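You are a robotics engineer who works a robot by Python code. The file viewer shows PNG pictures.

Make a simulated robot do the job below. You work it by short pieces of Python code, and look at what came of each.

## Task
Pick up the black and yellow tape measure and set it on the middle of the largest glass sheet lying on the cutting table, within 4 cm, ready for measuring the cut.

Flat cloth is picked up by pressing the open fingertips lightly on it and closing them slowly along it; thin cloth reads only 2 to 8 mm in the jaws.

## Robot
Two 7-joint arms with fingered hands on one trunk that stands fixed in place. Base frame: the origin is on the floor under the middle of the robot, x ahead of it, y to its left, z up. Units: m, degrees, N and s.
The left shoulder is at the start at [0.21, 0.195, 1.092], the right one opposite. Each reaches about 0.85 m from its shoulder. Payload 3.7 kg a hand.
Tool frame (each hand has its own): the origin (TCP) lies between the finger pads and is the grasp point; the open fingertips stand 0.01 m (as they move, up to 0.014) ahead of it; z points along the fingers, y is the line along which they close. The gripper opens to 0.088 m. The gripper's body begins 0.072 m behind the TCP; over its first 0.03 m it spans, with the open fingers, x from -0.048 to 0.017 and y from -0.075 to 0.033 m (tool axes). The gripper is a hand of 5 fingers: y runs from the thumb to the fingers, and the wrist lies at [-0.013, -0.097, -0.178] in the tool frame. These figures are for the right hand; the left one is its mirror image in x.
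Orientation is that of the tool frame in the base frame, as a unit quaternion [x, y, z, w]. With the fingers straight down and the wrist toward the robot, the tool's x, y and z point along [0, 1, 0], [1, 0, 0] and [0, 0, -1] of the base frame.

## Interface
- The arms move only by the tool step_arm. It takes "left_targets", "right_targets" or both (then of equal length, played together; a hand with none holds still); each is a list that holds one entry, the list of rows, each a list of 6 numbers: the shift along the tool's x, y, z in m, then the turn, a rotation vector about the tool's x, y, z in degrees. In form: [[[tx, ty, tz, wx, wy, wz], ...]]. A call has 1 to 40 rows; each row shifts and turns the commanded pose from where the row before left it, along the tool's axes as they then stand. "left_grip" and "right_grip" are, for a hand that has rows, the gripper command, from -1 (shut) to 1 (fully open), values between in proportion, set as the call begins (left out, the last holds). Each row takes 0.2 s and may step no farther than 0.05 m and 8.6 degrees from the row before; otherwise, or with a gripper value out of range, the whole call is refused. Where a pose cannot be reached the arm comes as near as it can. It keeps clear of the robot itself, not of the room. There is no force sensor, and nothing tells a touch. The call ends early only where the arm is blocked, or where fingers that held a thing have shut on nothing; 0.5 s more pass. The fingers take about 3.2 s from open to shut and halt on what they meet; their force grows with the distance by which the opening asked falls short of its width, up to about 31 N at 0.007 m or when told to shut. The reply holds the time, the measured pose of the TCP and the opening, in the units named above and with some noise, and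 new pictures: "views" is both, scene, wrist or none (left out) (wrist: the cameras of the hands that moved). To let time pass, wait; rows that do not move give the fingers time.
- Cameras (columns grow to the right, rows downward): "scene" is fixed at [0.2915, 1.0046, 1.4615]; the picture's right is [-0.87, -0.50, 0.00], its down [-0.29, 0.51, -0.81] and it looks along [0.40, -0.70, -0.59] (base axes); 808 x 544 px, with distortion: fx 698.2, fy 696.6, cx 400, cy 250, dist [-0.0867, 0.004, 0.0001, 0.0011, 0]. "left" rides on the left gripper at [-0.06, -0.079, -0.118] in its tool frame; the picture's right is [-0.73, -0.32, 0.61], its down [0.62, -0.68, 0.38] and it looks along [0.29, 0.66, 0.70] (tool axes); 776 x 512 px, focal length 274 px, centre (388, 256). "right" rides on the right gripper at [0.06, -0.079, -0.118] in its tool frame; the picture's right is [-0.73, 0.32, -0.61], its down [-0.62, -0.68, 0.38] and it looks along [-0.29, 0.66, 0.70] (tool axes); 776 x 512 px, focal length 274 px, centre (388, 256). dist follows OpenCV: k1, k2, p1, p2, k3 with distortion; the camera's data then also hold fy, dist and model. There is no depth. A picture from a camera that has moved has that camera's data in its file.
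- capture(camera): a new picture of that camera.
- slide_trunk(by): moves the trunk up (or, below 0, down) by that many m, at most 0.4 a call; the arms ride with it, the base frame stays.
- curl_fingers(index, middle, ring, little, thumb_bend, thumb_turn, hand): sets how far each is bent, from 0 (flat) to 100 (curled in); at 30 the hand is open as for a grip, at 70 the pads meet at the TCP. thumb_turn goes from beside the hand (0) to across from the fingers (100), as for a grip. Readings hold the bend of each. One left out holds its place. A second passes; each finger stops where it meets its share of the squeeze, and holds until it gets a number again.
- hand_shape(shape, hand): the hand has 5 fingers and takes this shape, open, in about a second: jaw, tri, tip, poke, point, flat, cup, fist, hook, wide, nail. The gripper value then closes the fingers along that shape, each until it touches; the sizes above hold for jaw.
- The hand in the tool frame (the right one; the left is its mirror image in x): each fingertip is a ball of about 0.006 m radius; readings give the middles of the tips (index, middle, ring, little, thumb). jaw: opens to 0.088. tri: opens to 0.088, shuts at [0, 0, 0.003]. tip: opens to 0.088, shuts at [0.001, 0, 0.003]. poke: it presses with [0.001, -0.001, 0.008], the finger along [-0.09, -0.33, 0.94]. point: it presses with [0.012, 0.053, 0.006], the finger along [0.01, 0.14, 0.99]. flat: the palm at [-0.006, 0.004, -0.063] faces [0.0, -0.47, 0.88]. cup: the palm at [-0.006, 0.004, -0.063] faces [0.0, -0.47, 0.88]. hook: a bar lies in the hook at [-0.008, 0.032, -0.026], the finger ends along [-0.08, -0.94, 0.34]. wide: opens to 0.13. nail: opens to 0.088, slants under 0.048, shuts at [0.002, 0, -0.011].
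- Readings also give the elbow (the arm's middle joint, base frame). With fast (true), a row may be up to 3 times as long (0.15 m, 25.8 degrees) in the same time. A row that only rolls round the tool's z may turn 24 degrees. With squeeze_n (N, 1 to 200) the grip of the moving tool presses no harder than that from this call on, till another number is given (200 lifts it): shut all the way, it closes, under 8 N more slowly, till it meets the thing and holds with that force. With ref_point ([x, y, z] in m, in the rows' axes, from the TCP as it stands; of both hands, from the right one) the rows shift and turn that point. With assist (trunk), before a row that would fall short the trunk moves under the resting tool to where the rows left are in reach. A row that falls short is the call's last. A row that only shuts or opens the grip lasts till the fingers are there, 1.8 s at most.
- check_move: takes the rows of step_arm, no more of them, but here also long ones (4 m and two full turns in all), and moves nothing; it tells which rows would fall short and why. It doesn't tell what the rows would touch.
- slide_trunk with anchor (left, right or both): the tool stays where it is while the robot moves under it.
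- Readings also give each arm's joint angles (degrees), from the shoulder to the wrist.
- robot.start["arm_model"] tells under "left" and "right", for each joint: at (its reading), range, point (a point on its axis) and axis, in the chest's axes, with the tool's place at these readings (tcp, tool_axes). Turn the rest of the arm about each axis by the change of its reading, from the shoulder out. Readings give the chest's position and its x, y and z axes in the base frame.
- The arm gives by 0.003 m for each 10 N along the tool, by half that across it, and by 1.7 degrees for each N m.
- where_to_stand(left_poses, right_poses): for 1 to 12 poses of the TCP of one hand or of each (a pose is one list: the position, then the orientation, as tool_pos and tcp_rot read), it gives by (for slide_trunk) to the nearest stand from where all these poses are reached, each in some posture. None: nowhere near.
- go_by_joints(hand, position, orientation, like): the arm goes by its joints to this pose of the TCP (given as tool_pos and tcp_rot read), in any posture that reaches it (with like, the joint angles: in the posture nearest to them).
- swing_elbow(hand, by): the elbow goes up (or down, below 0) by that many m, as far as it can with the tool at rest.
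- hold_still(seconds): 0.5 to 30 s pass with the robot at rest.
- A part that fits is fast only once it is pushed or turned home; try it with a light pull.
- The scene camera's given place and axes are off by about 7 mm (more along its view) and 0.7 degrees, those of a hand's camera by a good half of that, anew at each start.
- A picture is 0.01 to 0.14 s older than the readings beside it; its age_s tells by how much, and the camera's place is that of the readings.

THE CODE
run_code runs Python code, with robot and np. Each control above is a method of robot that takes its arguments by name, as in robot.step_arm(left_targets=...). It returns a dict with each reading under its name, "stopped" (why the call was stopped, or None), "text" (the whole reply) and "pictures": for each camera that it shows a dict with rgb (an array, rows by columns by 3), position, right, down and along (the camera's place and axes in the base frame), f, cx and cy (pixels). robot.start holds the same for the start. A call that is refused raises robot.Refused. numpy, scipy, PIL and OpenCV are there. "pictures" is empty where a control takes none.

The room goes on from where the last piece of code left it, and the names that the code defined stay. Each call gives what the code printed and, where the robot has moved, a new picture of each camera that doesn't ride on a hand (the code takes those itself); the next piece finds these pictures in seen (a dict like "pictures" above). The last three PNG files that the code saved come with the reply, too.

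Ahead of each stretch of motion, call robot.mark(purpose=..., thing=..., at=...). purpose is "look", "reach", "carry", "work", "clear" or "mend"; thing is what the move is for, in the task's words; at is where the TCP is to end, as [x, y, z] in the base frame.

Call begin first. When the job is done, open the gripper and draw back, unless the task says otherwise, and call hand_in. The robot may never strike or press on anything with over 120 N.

Request:
begin()

```text
The code runs in /workdir/runs/start0.
time_s: 0.0
left_tool_pos: [0.3857, 0.4439, 1.0546]
left_tcp_rot: [0.707, 0.707, 0.0, 0.0]
left_gripper_width: 0.0876
left_shape: jaw
left_bend: [30.0, 30.0, 30.0, 30.0, 30.0, 97.0]
left_fingertips: [[-0.005, 0.0488, 0.0024], [0.009, 0.0501, 0.0034], [0.0225, 0.0496, 0.0001], [0.0363, 0.0478, -0.0155], [0.0, -0.0501, 0.0009]]
left_joint angles: [2.8, 59.4, 90.2, 133.9, 95.7, -112.4, 14.4]
left_elbow: [0.1363, 0.4958, 0.9687]
right_tool_pos: [0.5311, -0.0034, 1.0694]
right_tcp_rot: [0.707, 0.707, 0.0, 0.001]
right_gripper_width: 0.0875
right_shape: jaw
right_bend: [30.0, 30.0, 30.0, 30.0, 30.0, 97.0]
right_fingertips: [[0.0055, 0.0491, 0.0024], [-0.0087, 0.05, 0.0031], [-0.0224, 0.0496, -0.001], [-0.0358, 0.0484, -0.0167], [0.0004, -0.0505, 0.0014]]
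right_joint angles: [135.2, 23.6, -68.8, 129.8, -101.4, 112.1, -80.3]
right_elbow: [0.5187, -0.2997, 1.1719]
trunk travel left (down, up): [-0.118, 0.297]
chest position: [0.1917, -0.0001, 1.1026]
chest axes: [[0.8399, 0.0003, -0.5427], [-0.0004, 1.0, 0.0], [0.5427, 0.0002, 0.8399]]
at 0 s; pictures: scene
```

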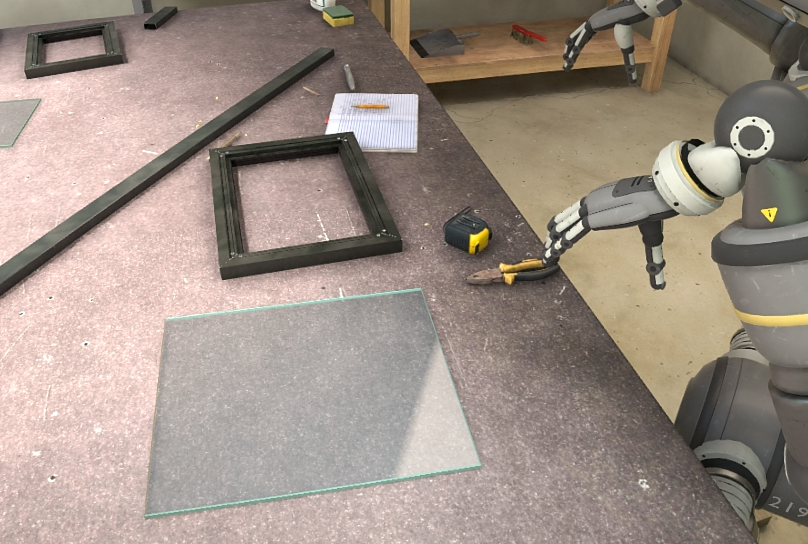

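```python
from PIL import Image
import cv2
print(robot.start.keys())
print(robot.start['arm_model'])
P={}
for c in ['scene','left','right']:
    r=robot.capture(camera=c)
    p=r['pictures'][c]; P[c]=p
    print(c,{k:v for k,v in p.items() if k!='rgb'})
    Image.fromarray(p['rgb']).resize((p['rgb'].shape[1]*2,p['rgb'].shape[0]*2),Image.LANCZOS).save(c+'.png')
print(r['text'])
```

```text
dict_keys(['stopped', 'text', 'time_s', 'left_tool_pos', 'left_tcp_rot', 'left_gripper_width', 'left_shape', 'left_bend', 'left_fingertips', 'left_joint angles', 'left_elbow', 'right_tool_pos', 'right_tcp_rot', 'right_gripper_width', 'right_shape', 'right_bend', 'right_fingertips', 'right_joint angles', 'right_elbow', 'trunk travel left (down, up)', 'chest position', 'chest axes', 'pictures', 'arm_model'])
{'left': {'at': [2.79, 59.4, 90.18, 133.86, 95.68, -112.4, 14.38], 'range': [[-66.0, 170.0], [-23.0, 147.0], [-147.0, 147.0], [2.0, 144.0], [-164.0, 164.0], [-115.0, 115.0], [-172.0, 172.0]], 'point': [[0.02, 0.125, 0.0], [0.02, 0.195, 0.0], [0.0225, 0.2809, -0.0508], [0.0269, 0.4967, -0.1434], [0.0216, 0.5034, -0.041], [0.0112, 0.4555, 0.1621], [0.0629, 0.4555, 0.1431]], 'axis': [[0.0, -1.0, 0.0], [0.9988, 0.0, 0.0486], [-0.0248, -0.8608, 0.5084], [0.9987, 0.0016, 0.0514], [0.0497, 0.2294, -0.9721], [-0.0856, -0.9687, -0.233], [-0.9389, 0.0002, 0.3441]], 'slides': [False, False, False, False, False, False, False], 'tcp': [0.1891, 0.4428, 0.0653], 'tool_axes': [[0.0002, 1.0, -0.0002], [0.8399, 0.0, 0.5428], [0.5428, -0.0002, -0.8399]]}, 'right': {'at': [135.21, 23.64, -68.85, 129.76, -101.42, 112.12, -80.34], 'range': [[-66.0, 170.0], [-23.0, 147.0], [-147.0, 147.0], [2.0, 144.0], [-164.0, 164.0], [-115.0, 115.0], [-172.0, 172.0]], 'point': [[0.02, -0.125, 0.0], [0.02, -0.195, 0.0],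 [0.0844, -0.235, 0.0649], [0.235, -0.3028, 0.232], [0.21, -0.2059, 0.2553], [0.125, -0.0151, 0.2519], [0.1766, -0.0151, 0.233]], 'axis': [[0.0, -1.0, 0.0], [0.7097, 0.0, -0.7045], [0.6454, -0.401, 0.6502], [-0.7638, -0.3306, 0.5543], [-0.4071, 0.9132, -0.0163], [-0.3396, -0.1679, -0.9254], [0.9388, 0.0, -0.3445]], 'slides': [False, False, False, False, False, False, False], 'tcp': [0.3028, -0.0025, 0.1551], 'tool_axes': [[-0.0001, 1.0, -0.0001], [0.8401, 0.0002, 0.5424], [0.5424, -0.0001, -0.8401]]}}
scene {'position': array([0.2915, 1.0046, 1.4615]), 'right': array([-0.8677, -0.4971,  0.    ]), 'down': array([-0.2933,  0.512 , -0.8074]), 'along': array([ 0.4013, -0.7006, -0.59  ]), 'f': 698.2, 'cx': 400.0, 'cy': 250.0, 'fy': 696.6, 'dist': array([-0.0867,  0.004 ,  0.0001,  0.0011,  0.    ]), 'model': 'radial', 'age_s': 0.049}
left {'position': array([0.3092, 0.3828, 1.1723]), 'right': array([-0.3228, -0.726 , -0.6073]), 'down': array([-0.6815,  0.6235, -0.3833]), 'along': array([ 0.6568,  0.2901, -0.6959]), 'f': 273.5, 'cx': 388.0, 'cy': 256.0, 'age_s': 0.052}
right {'position': array([0.4511, 0.0566, 1.1871]), 'right': array([ 0.3228, -0.7271,  0.6061]), 'down': array([-0.682 , -0.6226, -0.3838]), 'along': array([ 0.6563, -0.2894, -0.6967]), 'f': 273.5, 'cx': 388.0, 'cy': 256.0, 'age_s': 0.05}
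taken
at 0 s; pictures: scene.png, left.png, right.png
```

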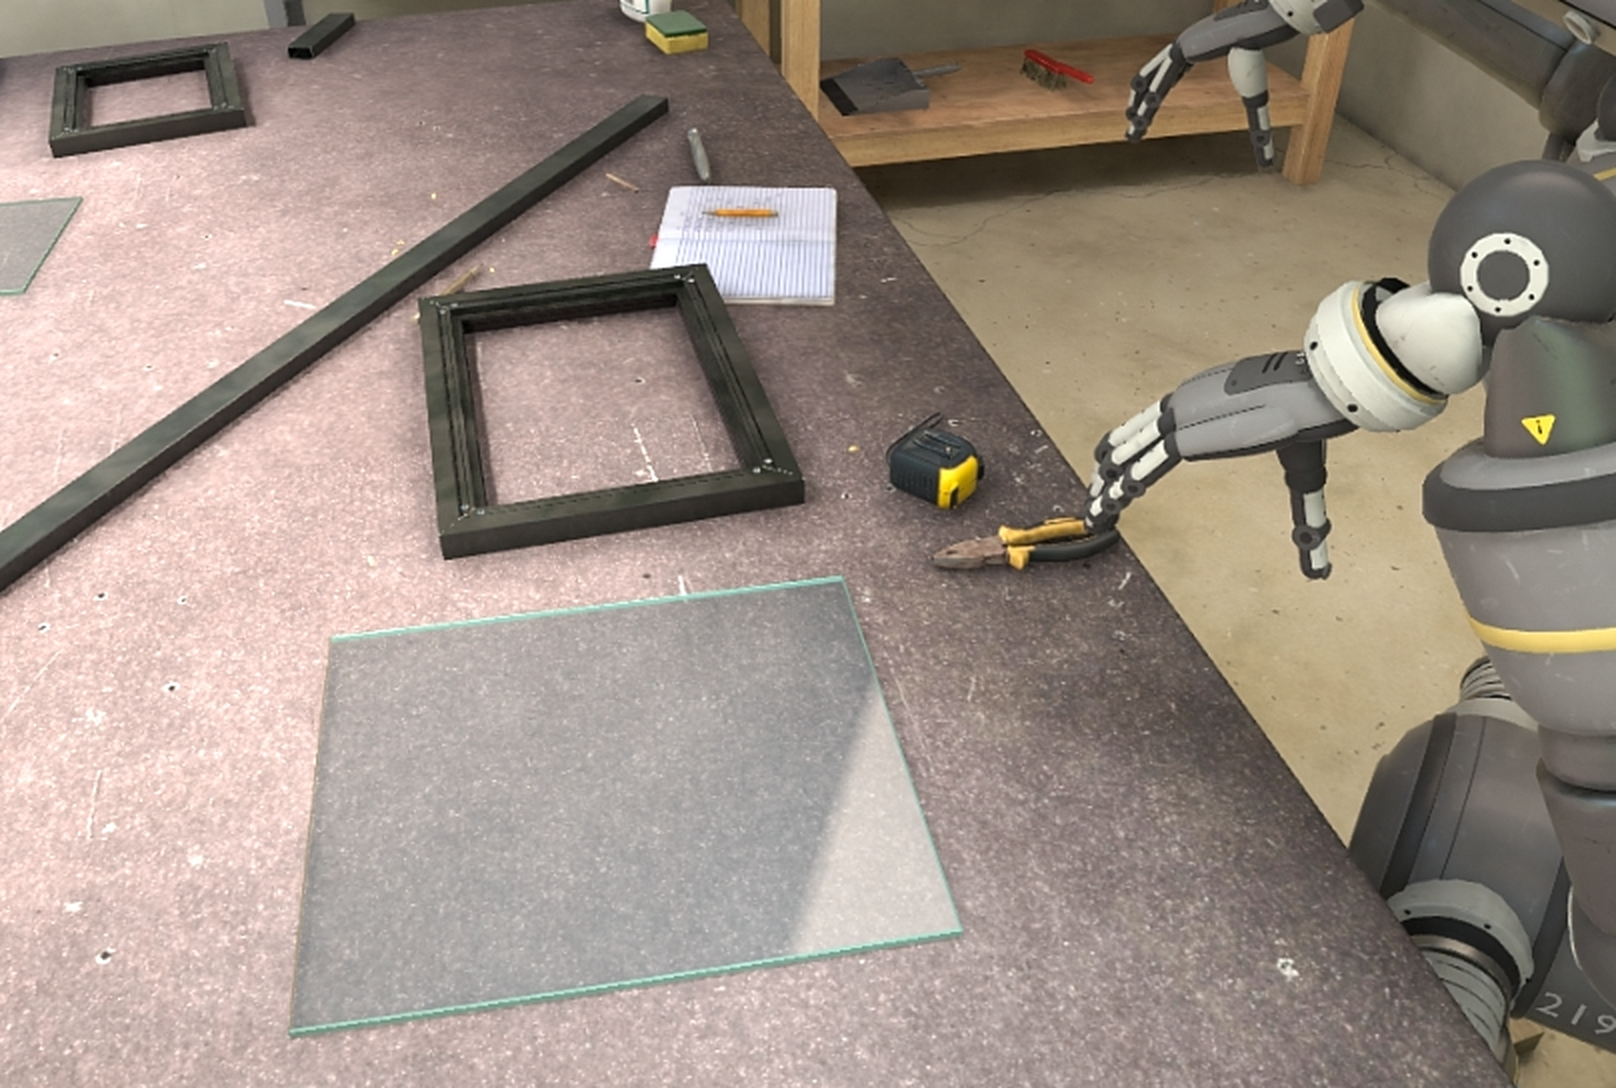

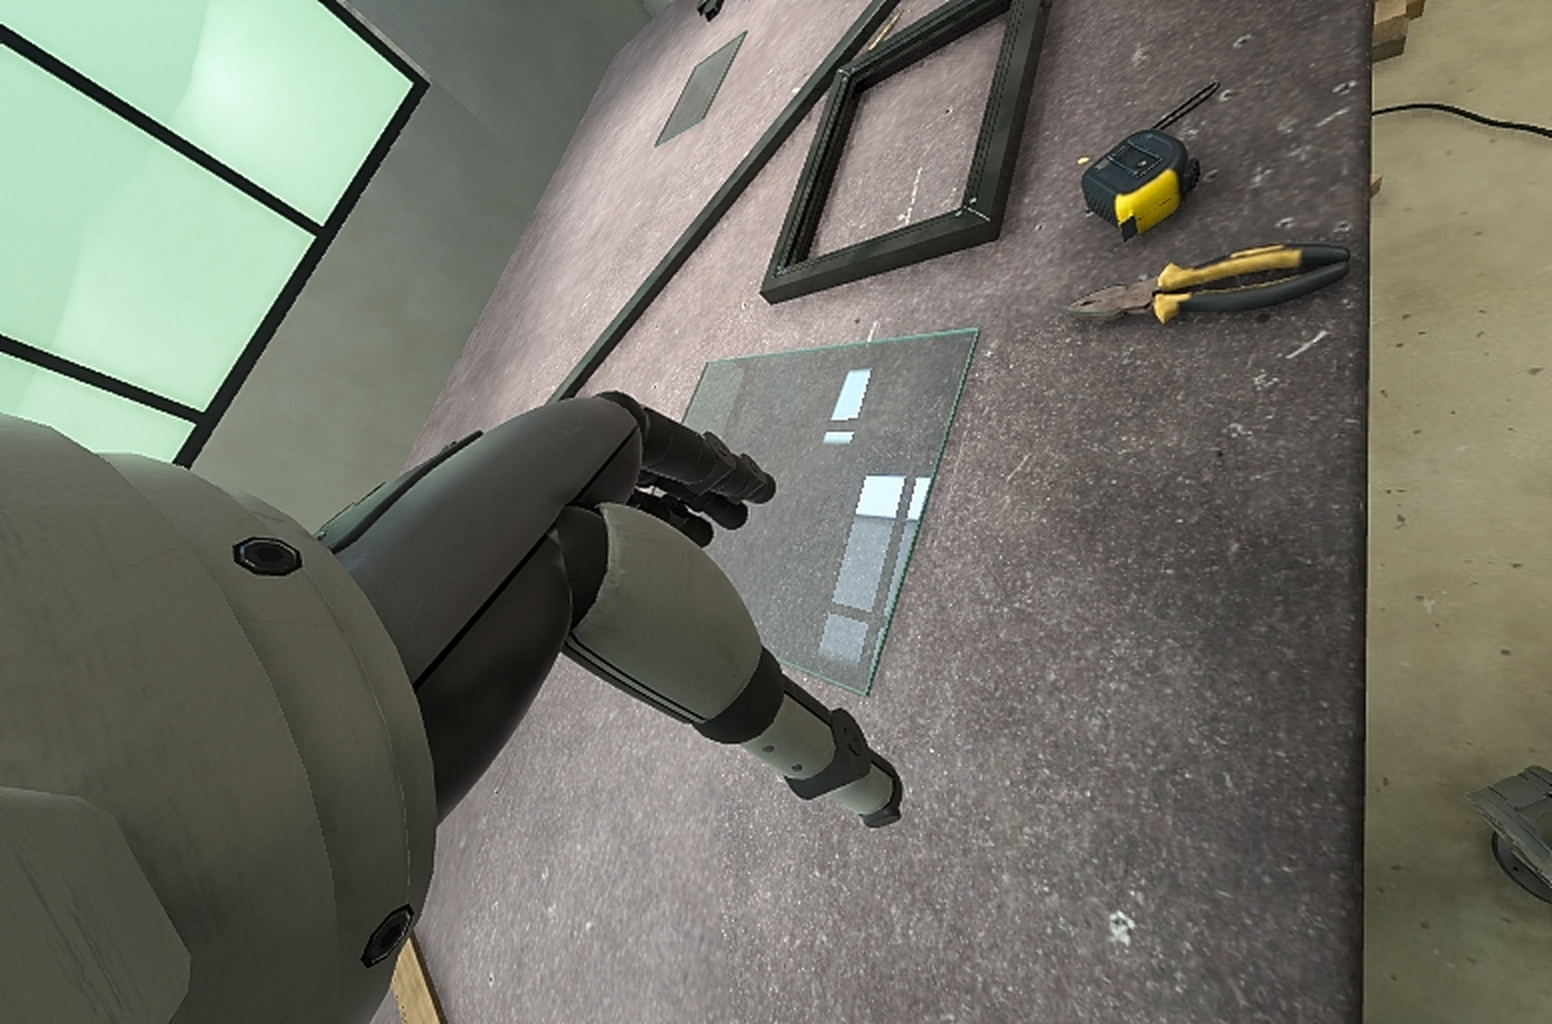

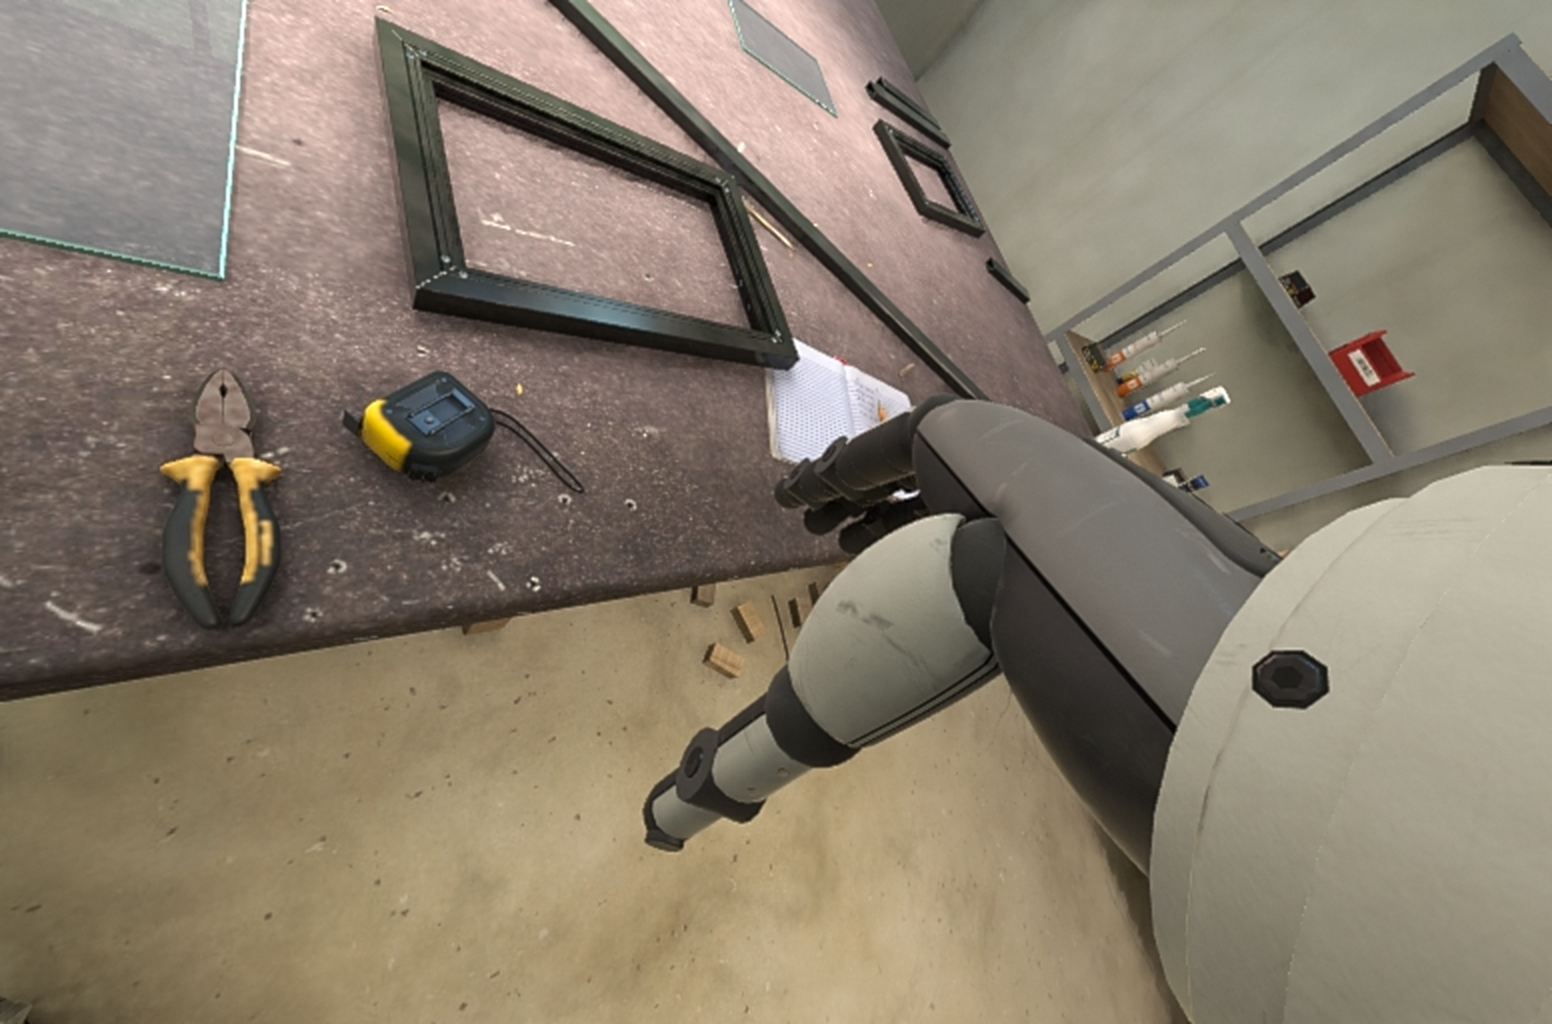

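```python
def ray(p,u,v):
    fy=p.get('fy',p['f'])
    if 'dist' in p and p['dist'] is not None:
        K=np.array([[p['f'],0,p['cx']],[0,fy,p['cy']],[0,0,1]])
        x,y=cv2.undistortPoints(np.array([[[u,v]]],float),K,np.array(p['dist']))[0,0]
    else: x,y=(u-p['cx'])/p['f'],(v-p['cy'])/fy
    d=p['along']+x*p['right']+y*p['down']
    return np.array(p['position']),d/np.linalg.norm(d)
def proj(p,X):
    d=np.array(X)-p['position']; c=np.array([d@p['right'],d@p['down'],d@p['along']])
    fy=p.get('fy',p['f'])
    K=np.array([[p['f'],0,p['cx']],[0,fy,p['cy']],[0,0,1]])
    D=np.array(p['dist']) if 'dist' in p else np.zeros(5)
    return cv2.projectPoints(c[None],np.zeros(3),np.zeros(3),K,D)[0][0,0]
def tri(obs):
    A=np.zeros((3,3));b=np.zeros(3);R=[]
    for p,u,v in obs:
        o,d=ray(p,u,v);M=np.eye(3)-np.outer(d,d);A+=M;b+=M@o;R.append((o,M))
    X=np.linalg.solve(A,b)
    return X,[round(float(np.linalg.norm(M@(X-o))),4) for o,M in R]
def onz(p,u,v,z):
    o,d=ray(p,u,v);return o+d*(z-o[2])/d[2]
def crop(p,x0,y0,x1,y1,s,name,pts=()):
    im=cv2.resize(p['rgb'][y0:y1,x0:x1],None,fx=s,fy=s,interpolation=cv2.INTER_CUBIC)
    im=(255*(im/255.)**0.7).astype(np.uint8).copy()
    for u,v in pts: cv2.circle(im,(int((u-x0+.5)*s),int((v-y0+.5)*s)),3,(255,0,0),-1)
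    Image.fromarray(im).save(name)
S,L,Rr=P['scene'],P['left'],P['right']
h=lambda p,u,v:(p,u/2-.25,v/2-.25)
np.set_printoptions(precision=4,suppress=True)
print('corner near',tri([h(S,843,578),h(L,978,328),h(Rr,223,277)]))
print('corner 2',tri([h(S,962,933),h(L,867,695)]))
print('corner 3',tri([h(S,331,638),h(L,707,363)]))
print('frame bottom',tri([h(S,803,501),h(L,997,239),h(Rr,415,309)]))
print('plier tip',tri([h(S,935,559),h(L,1066,310),h(Rr,224,368)]))
print('crumb',tri([h(S,853,449),h(L,1083,160),h(Rr,520,389)]))
print('white spot',tri([h(S,1287,966),h(L,1120,927)]))
print('small sheet',tri([h(S,81,198),h(L,746,32),h(Rr,836,116)]))
crop(S,425,190,515,270,12,'a.png');crop(L,525,30,625,130,10,'b.png');crop(Rr,160,170,300,260,10,'c.png')
```

```text
corner near (array([0.6611, 0.2957, 0.8067]), [0.0003, 0.0024, 0.0027])
corner 2 (array([0.4575, 0.5348, 0.8007]), [0.0027, 0.0027])
corner 3 (array([0.9444, 0.5346, 0.8041]), [0.001, 0.001])
frame bottom (array([0.7334, 0.2274, 0.8052]), [0.0022, 0.0016, 0.0029])
plier tip (array([0.6108, 0.2477, 0.8116]), [0.0013, 0.0026, 0.0016])
crumb (array([0.7356, 0.1398, 0.8039]), [0.0013, 0.0012, 0.0019])
white spot (array([0.2892, 0.4665, 0.7986]), [0.003, 0.003])
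small sheet (array([1.7422, 0.1421, 0.8101]), [0.0106, 0.0051, 0.008])
at 0 s; pictures: a.png, b.png, c.png
```

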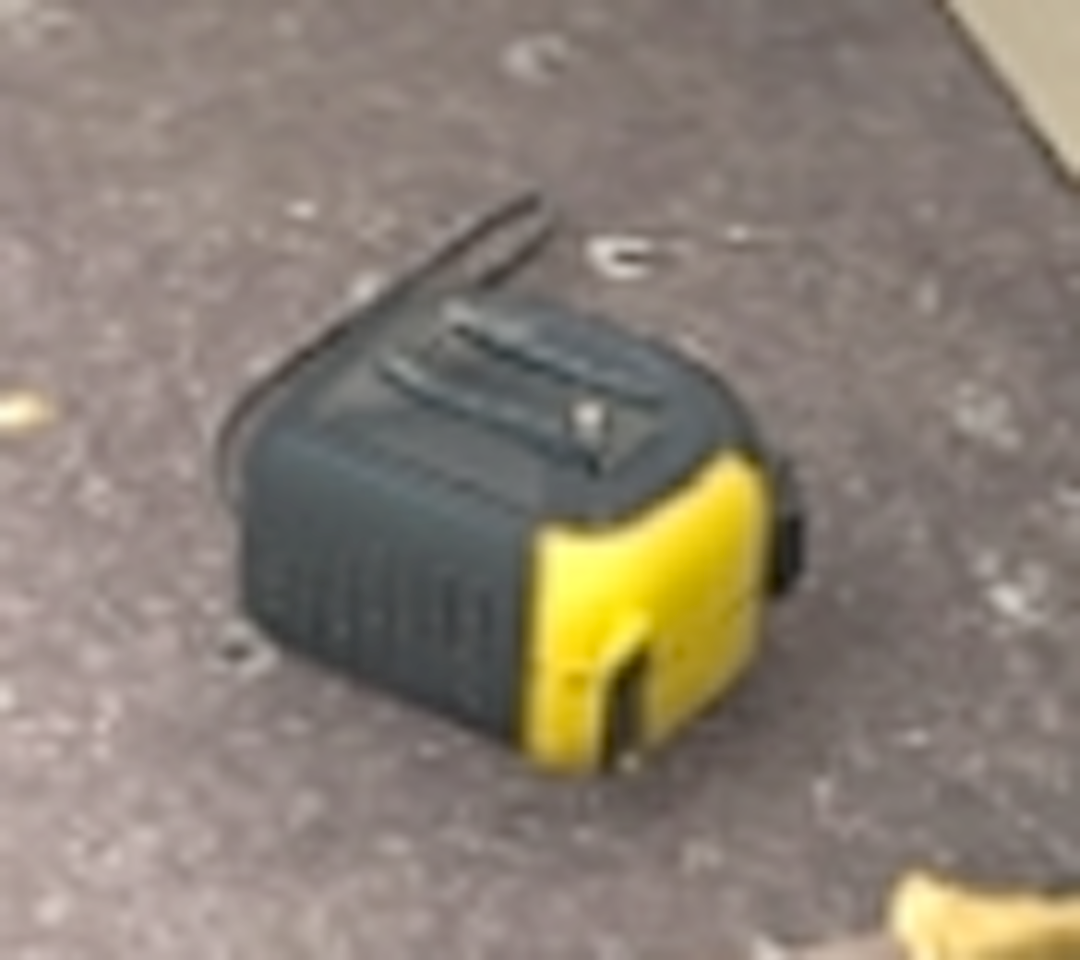

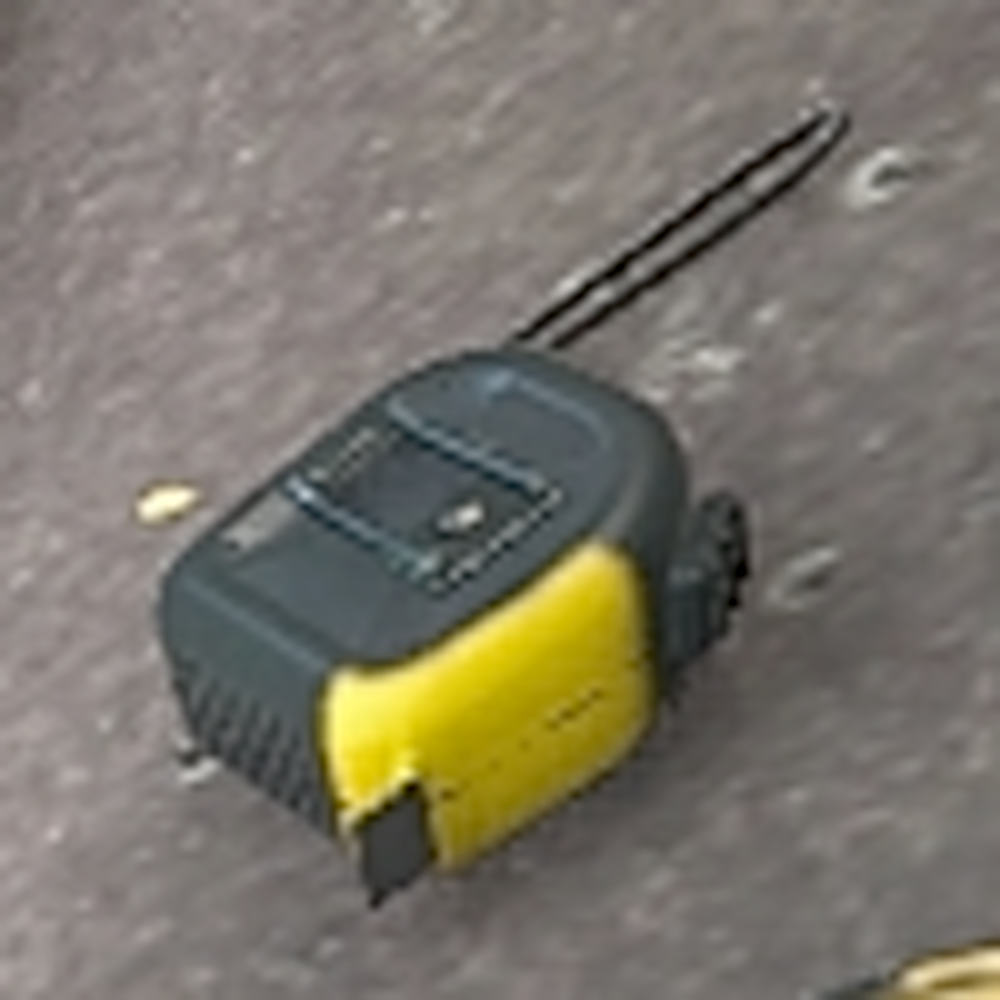

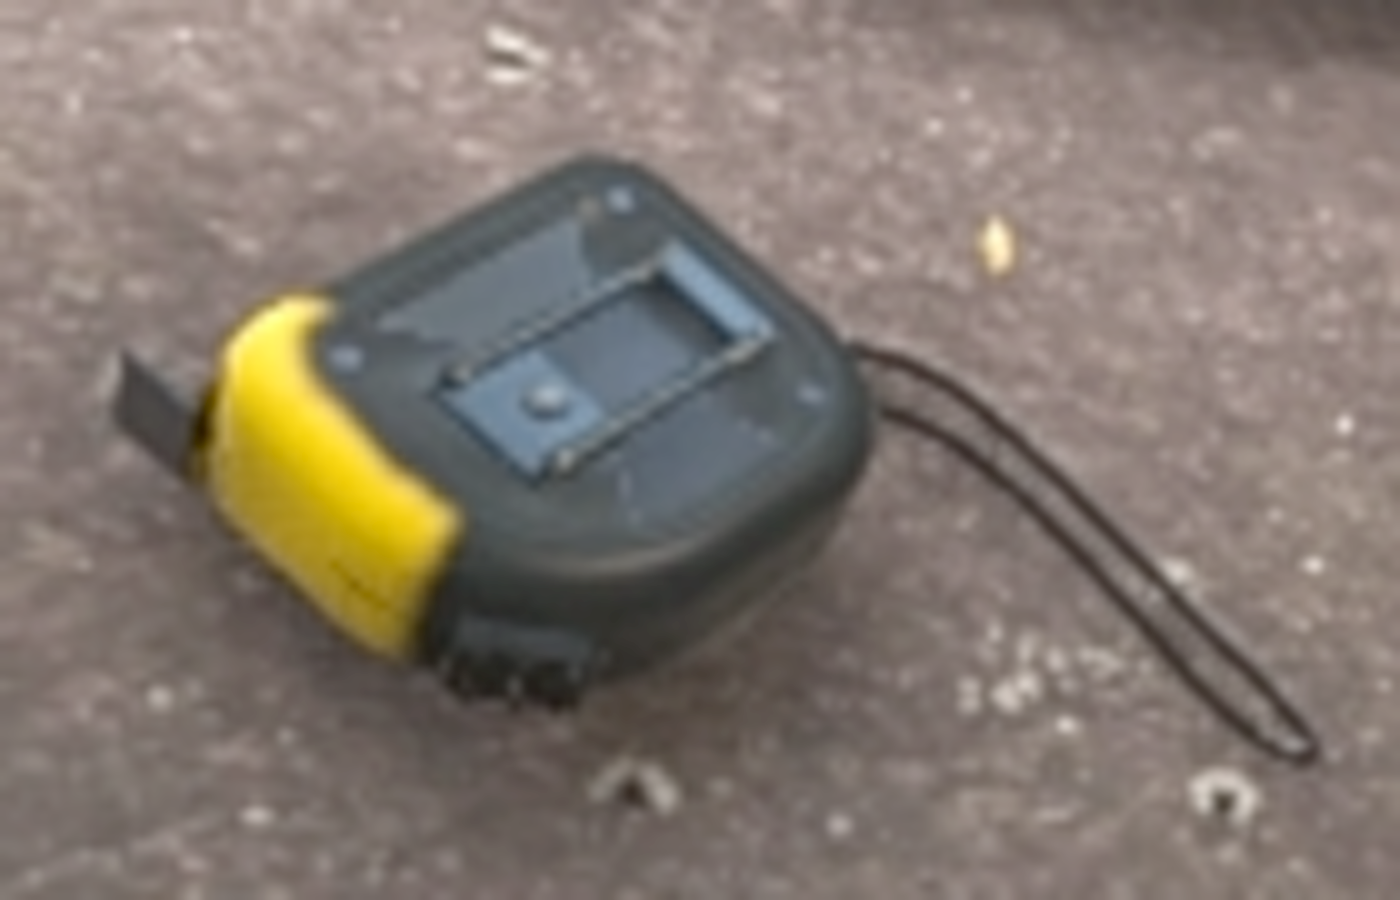

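```python
a=lambda u,v:(S,425+u/12-.5,190+v/12-.5)
b=lambda u,v:(L,525+u/10-.5,30+v/10-.5)
c=lambda u,v:(Rr,160+u/10-.5,170+v/10-.5)
print('screw',tri([a(588,415),b(465,515),c(545,402)]), tri([b(465,515),c(545,402)]))
print('yellow top end',tri([a(730,450),b(595,540),c(462,520)]))
print('yellow top front',tri([a(540,528),b(332,668),c(330,300)]))
print('yellow bottom end',tri([a(755,660),b(652,720),c(410,660)]))
print('strap end',tri([a(548,205),b(840,108),c(1308,758)]))
print('hole',tri([a(625,256),b(888,178),c(1225,800)]))
print('hole2',tri([a(985,420),b(812,575),c(635,790)]))
for u,v in [(843,578),(962,933),(290,1032),(331,638)]: print('big',onz(*h(S,u,v),0.805))
for u,v in [(746,32),(704,118),(655,146),(694,67)]: print('small',onz(*h(L,u,v),0.805))
def ortho(p,x0,x1,y0,y1,z,res):
    xs=np.arange(x1,x0,-res);ys=np.arange(y1,y0,-res)
    X,Y=np.meshgrid(xs,ys,indexing='ij')
    d=np.stack([X,Y,np.full_like(X,z)],-1)-p['position']
    cz=d@p['along'];x=d@p['right']/cz;y=d@p['down']/cz
    r2=x*x+y*y
    bad=cz<0.01
    if 'dist' in p:
        k1,k2,p1,p2,k3=p['dist'];k=1+k1*r2+k2*r2*r2
        x,y=x*k+2*p1*x*y+p2*(r2+2*x*x),y*k+p1*(r2+2*y*y)+2*p2*x*y
        bad|=r2>1.5
    u=(x*p['f']+p['cx']);v=(y*p.get('fy',p['f'])+p['cy']);u[bad]=-10
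    return cv2.remap(p['rgb'],u.astype(np.float32),v.astype(np.float32),cv2.INTER_CUBIC)
Image.fromarray(np.hstack([ortho(p,0,2.6,-1.2,1.8,0.803,0.005) for p in (S,L,Rr)])).save('a.png')
def grid(im,x0,x1,y0,y1,res,st):
    im=(255*(im/255.)**0.7).astype(np.uint8).copy()
    for x in np.arange(x0,x1+1e-6,st):
        r=int(round((x1-x)/res));cv2.line(im,(0,r),(im.shape[1],r),(0,255,255),1);cv2.putText(im,'%.2f'%x,(2,r-2),0,0.4,(255,0,0))
    for y in np.arange(y0,y1+1e-6,st):
        r=int(round((y1-y)/res));cv2.line(im,(r,0),(r,im.shape[0]),(0,255,255),1);cv2.putText(im,'%.2f'%y,(r+2,12),0,0.4,(255,0,0))
    return im
bx=(0.56,0.72,0.06,0.22)
Image.fromarray(np.hstack([grid(ortho(p,*bx,0.84,0.00027),*bx,0.00027,0.02) for p in (S,L,Rr)])).save('b.png')
bx=(0.35,1.0,-0.05,0.8)
Image.fromarray(np.hstack([grid(ortho(p,*bx,0.804,0.001),*bx,0.001,0.05) for p in (S,Rr)])).save('c.png')
```

```text
screw (array([0.6455, 0.1524, 0.8421]), [0.0011, 0.002, 0.0023]) (array([0.6462, 0.1525, 0.8404]), [0.002, 0.002])
yellow top end (array([0.627 , 0.1483, 0.8403]), [0.0012, 0.0023, 0.0023])
yellow top front (array([0.6409, 0.1767, 0.8404]), [0.0009, 0.0024, 0.0028])
yellow bottom end (array([0.6222, 0.1472, 0.8086]), [0.001, 0.0024, 0.0016])
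strap end (array([0.6946, 0.0554, 0.8059]), [0.0008, 0.0022, 0.0024])
hole (array([0.6801, 0.0607, 0.8039]), [0.0016, 0.0024, 0.0018])
hole2 (array([0.6113, 0.1197, 0.8279]), [0.0109, 0.0145, 0.0073])
big [0.6623 0.294  0.805 ]
big [0.4536 0.5388 0.805 ]
big [0.7351 0.7776 0.805 ]
big [0.9448 0.5344 0.805 ]
small [1.7469 0.1377 0.805 ]
small [1.5998 0.3142 0.805 ]
small [1.7402 0.4234 0.805 ]
small [1.8941 0.2467 0.805 ]
at 0 s; pictures: a.png, b.png, c.png
```

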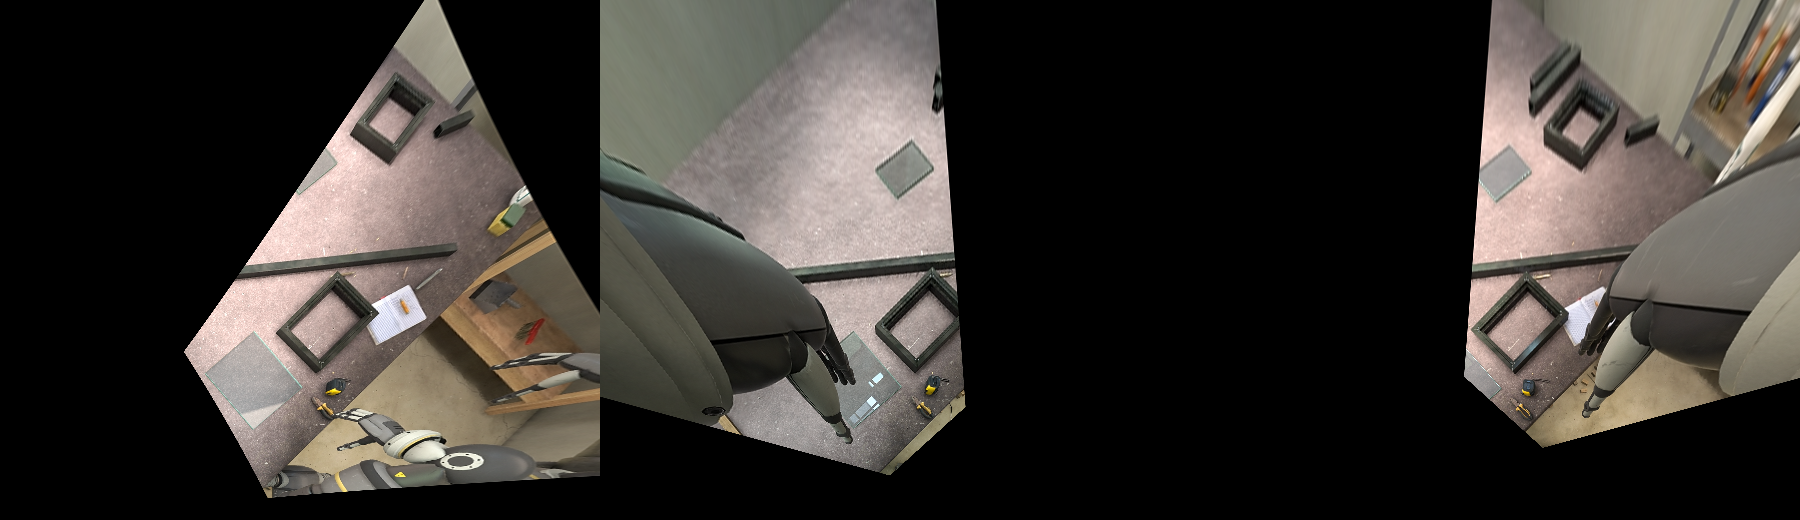

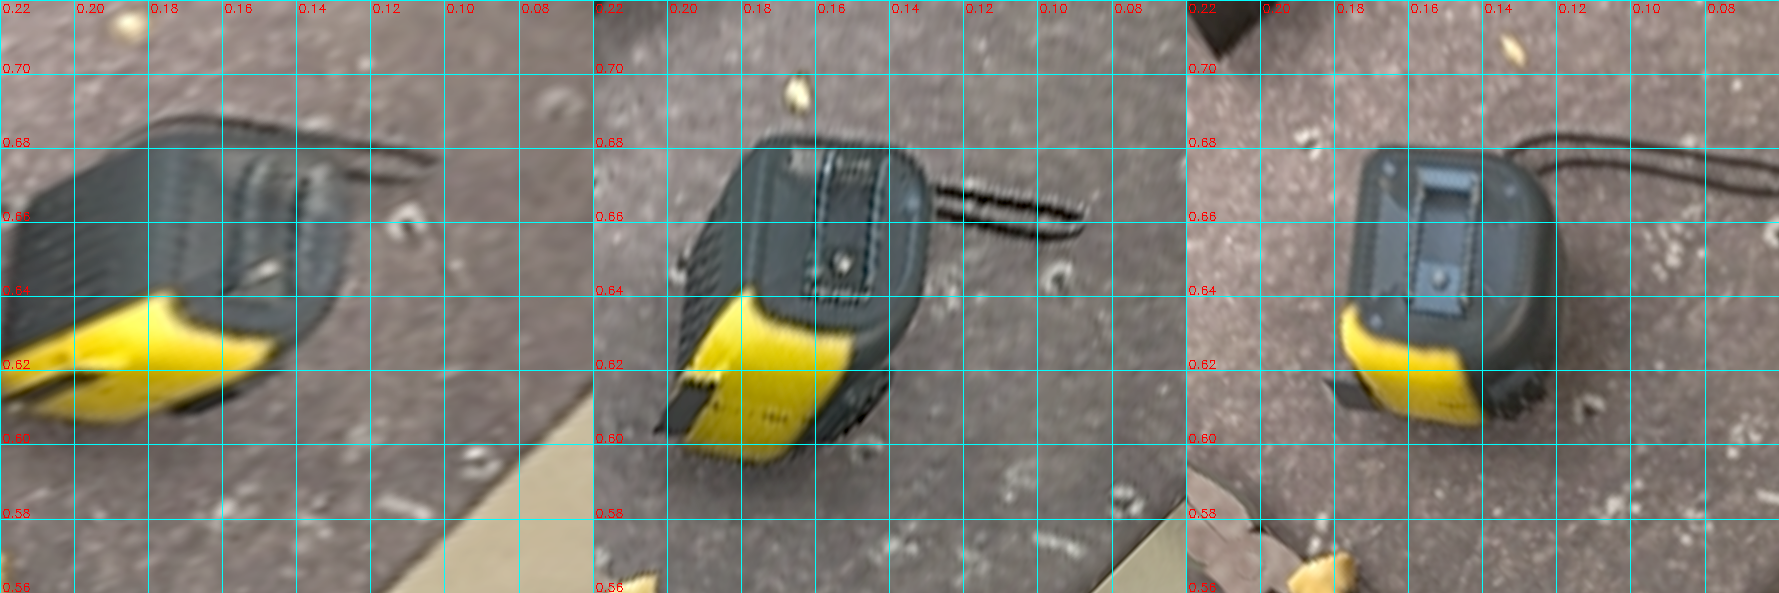

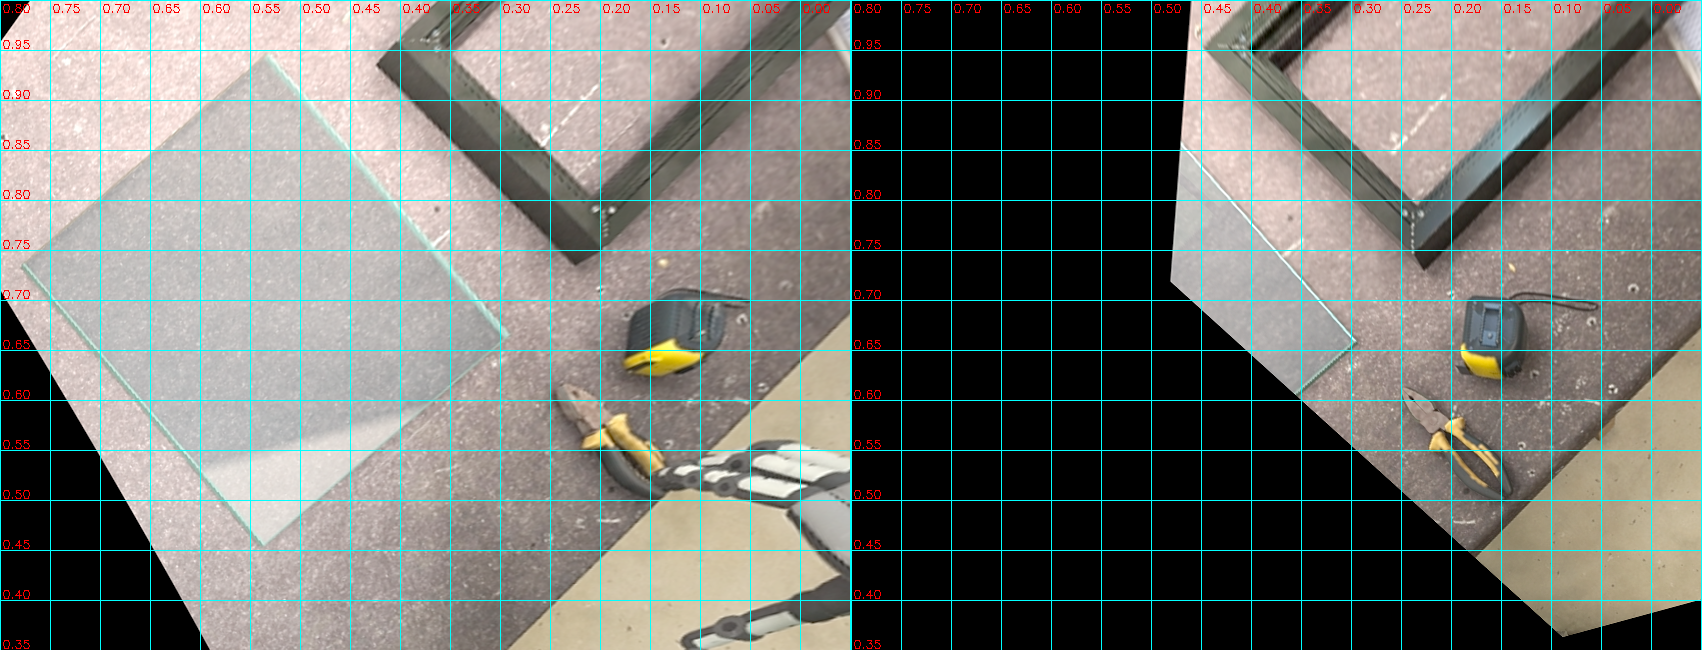

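```python
from scipy.spatial.transform import Rotation as Ro, Slerp
R0=Ro.from_matrix(np.array([[0,1,0],[1,0,0],[0,0,-1.]]).T)
def ori(yaw): return Ro.from_euler('z',yaw,degrees=True)*R0
def rows_from(p,R,poses):
    rows=[]
    for q,Q in poses:
        rows.append([float(v) for v in np.r_[R.inv().apply(q-p),(R.inv()*Q).as_rotvec(degrees=True)]]);p,R=q,Q
    return rows
def bez(ctrl,Ra,Rb,n):
    ctrl=[np.array(c,float) for c in ctrl]
    def B(t):
        c=ctrl
        while len(c)>1: c=[(1-t)*c[i]+t*c[i+1] for i in range(len(c)-1)]
        return c[0]
    ts=np.linspace(0,1,400);pts=np.array([B(t) for t in ts]);s=np.r_[0,np.cumsum(np.linalg.norm(np.diff(pts,axis=0),axis=1))];s/=s[-1]
    sl=Slerp([0,1],Ro.concatenate([Ra,Rb]));out=[]
    for i in range(1,n+1):
        e=0.5-0.5*np.cos(np.pi*i/n);out.append((B(np.interp(e,s,ts)),sl(min(e,1))))
    return out
p0=np.array(robot.start['left_tool_pos']);Q0=Ro.from_quat(robot.start['left_tcp_rot'])
pre=np.array([0.652,0.154,0.885]);Qg=ori(-8)
path=bez([p0,[0.56,0.30,1.02],[0.652,0.154,0.97],pre],Q0,Qg,16)
rows1=rows_from(p0,Q0,path)
print(np.linalg.norm(np.array(rows1)[:,:3],axis=1))
allp=path+[(np.array([0.652,0.154,0.821]),Qg),(np.array([0.652,0.18,0.90]),Qg),(np.array([0.699,0.5,0.90]),ori(5)),(np.array([0.699,0.536,0.824]),ori(5)),(np.array([0.68,0.536,0.98]),ori(5))]
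print(robot.check_move(left_targets=[rows_from(p0,Q0,allp)])['text'])
```

```text
[0.0043 0.0129 0.0209 0.0281 0.0343 0.0391 0.0424 0.0441 0.0441 0.0424
 0.0391 0.0342 0.028  0.0208 0.0128 0.0043]
every row is in reach
left fingertips at the last pose, as now bent (base frame): [[0.731, 0.534, 0.978], [0.731, 0.548, 0.977], [0.729, 0.562, 0.98], [0.726, 0.575, 0.996], [0.632, 0.53, 0.979]]
at 0 s; pictures: scene
```

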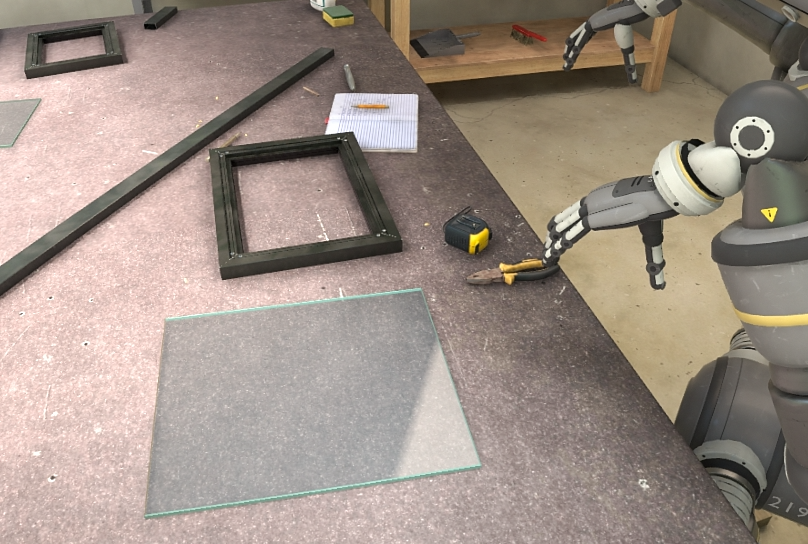

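```python
robot.mark(purpose='reach',thing='black and yellow tape measure',at=[0.652,0.154,0.821])
r=robot.step_arm(left_targets=[rows1],left_grip=1,views='both')
print(r['text'])
cp,cQ=path[-1]
L1=r['pictures']['left'];S1=r['pictures']['scene']
R1=robot.capture(camera='right')['pictures']['right']
def big(p,n): Image.fromarray(p['rgb']).resize((p['rgb'].shape[1]*2,p['rgb'].shape[0]*2),Image.LANCZOS).save(n)
big(L1,'a.png');big(R1,'b.png')
bx=(0.56,0.72,0.06,0.22)
Image.fromarray(np.hstack([grid(ortho(p,*bx,0.84,0.00027),*bx,0.00027,0.02) for p in (S1,L1,R1)])).save('c.png')
```

```text
time_s: 3.6
left_tool_pos: [0.6542, 0.1535, 0.8857]
left_tcp_rot: [0.754, 0.657, -0.001, -0.001]
left_gripper_width: 0.0876
left_shape: jaw
left_bend: [30.0, 30.0, 30.0, 30.0, 30.0, 97.0]
left_fingertips: [[-0.005, 0.0488, 0.0024], [0.009, 0.0501, 0.0034], [0.0225, 0.0496, 0.0001], [0.0363, 0.0478, -0.0155], [0.0, -0.0501, 0.0009]]
left_joint angles: [-36.5, 128.0, 60.3, 124.8, 55.0, -58.6, 77.6]
left_elbow: [0.4273, 0.4422, 1.1547]
right_tool_pos: [0.5311, -0.0033, 1.0694]
right_tcp_rot: [0.707, 0.707, 0.0, 0.001]
right_gripper_width: 0.0875
right_shape: jaw
right_bend: [30.0, 30.0, 30.0, 30.0, 30.0, 97.0]
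right_fingertips: [[0.0055, 0.0491, 0.0024], [-0.0087, 0.05, 0.0031], [-0.0224, 0.0496, -0.001], [-0.0358, 0.0484, -0.0167], [0.0004, -0.0505, 0.0014]]
right_joint angles: [135.3, 23.6, -68.8, 129.7, -101.4, 112.2, -80.3]
right_elbow: [0.5164, -0.3026, 1.1694]
left joints allow a turn about the tool's z of: [150.0, -80.0]
trunk travel left (down, up): [-0.118, 0.297]
chest position: [0.192, -0.0002, 1.1022]
chest axes: [[0.8394, -0.0001, -0.5436], [0.0, 1.0, -0.0001], [0.5436, 0.0, 0.8394]]
at 4 s; pictures: scene, a.png, b.png, c.png
```

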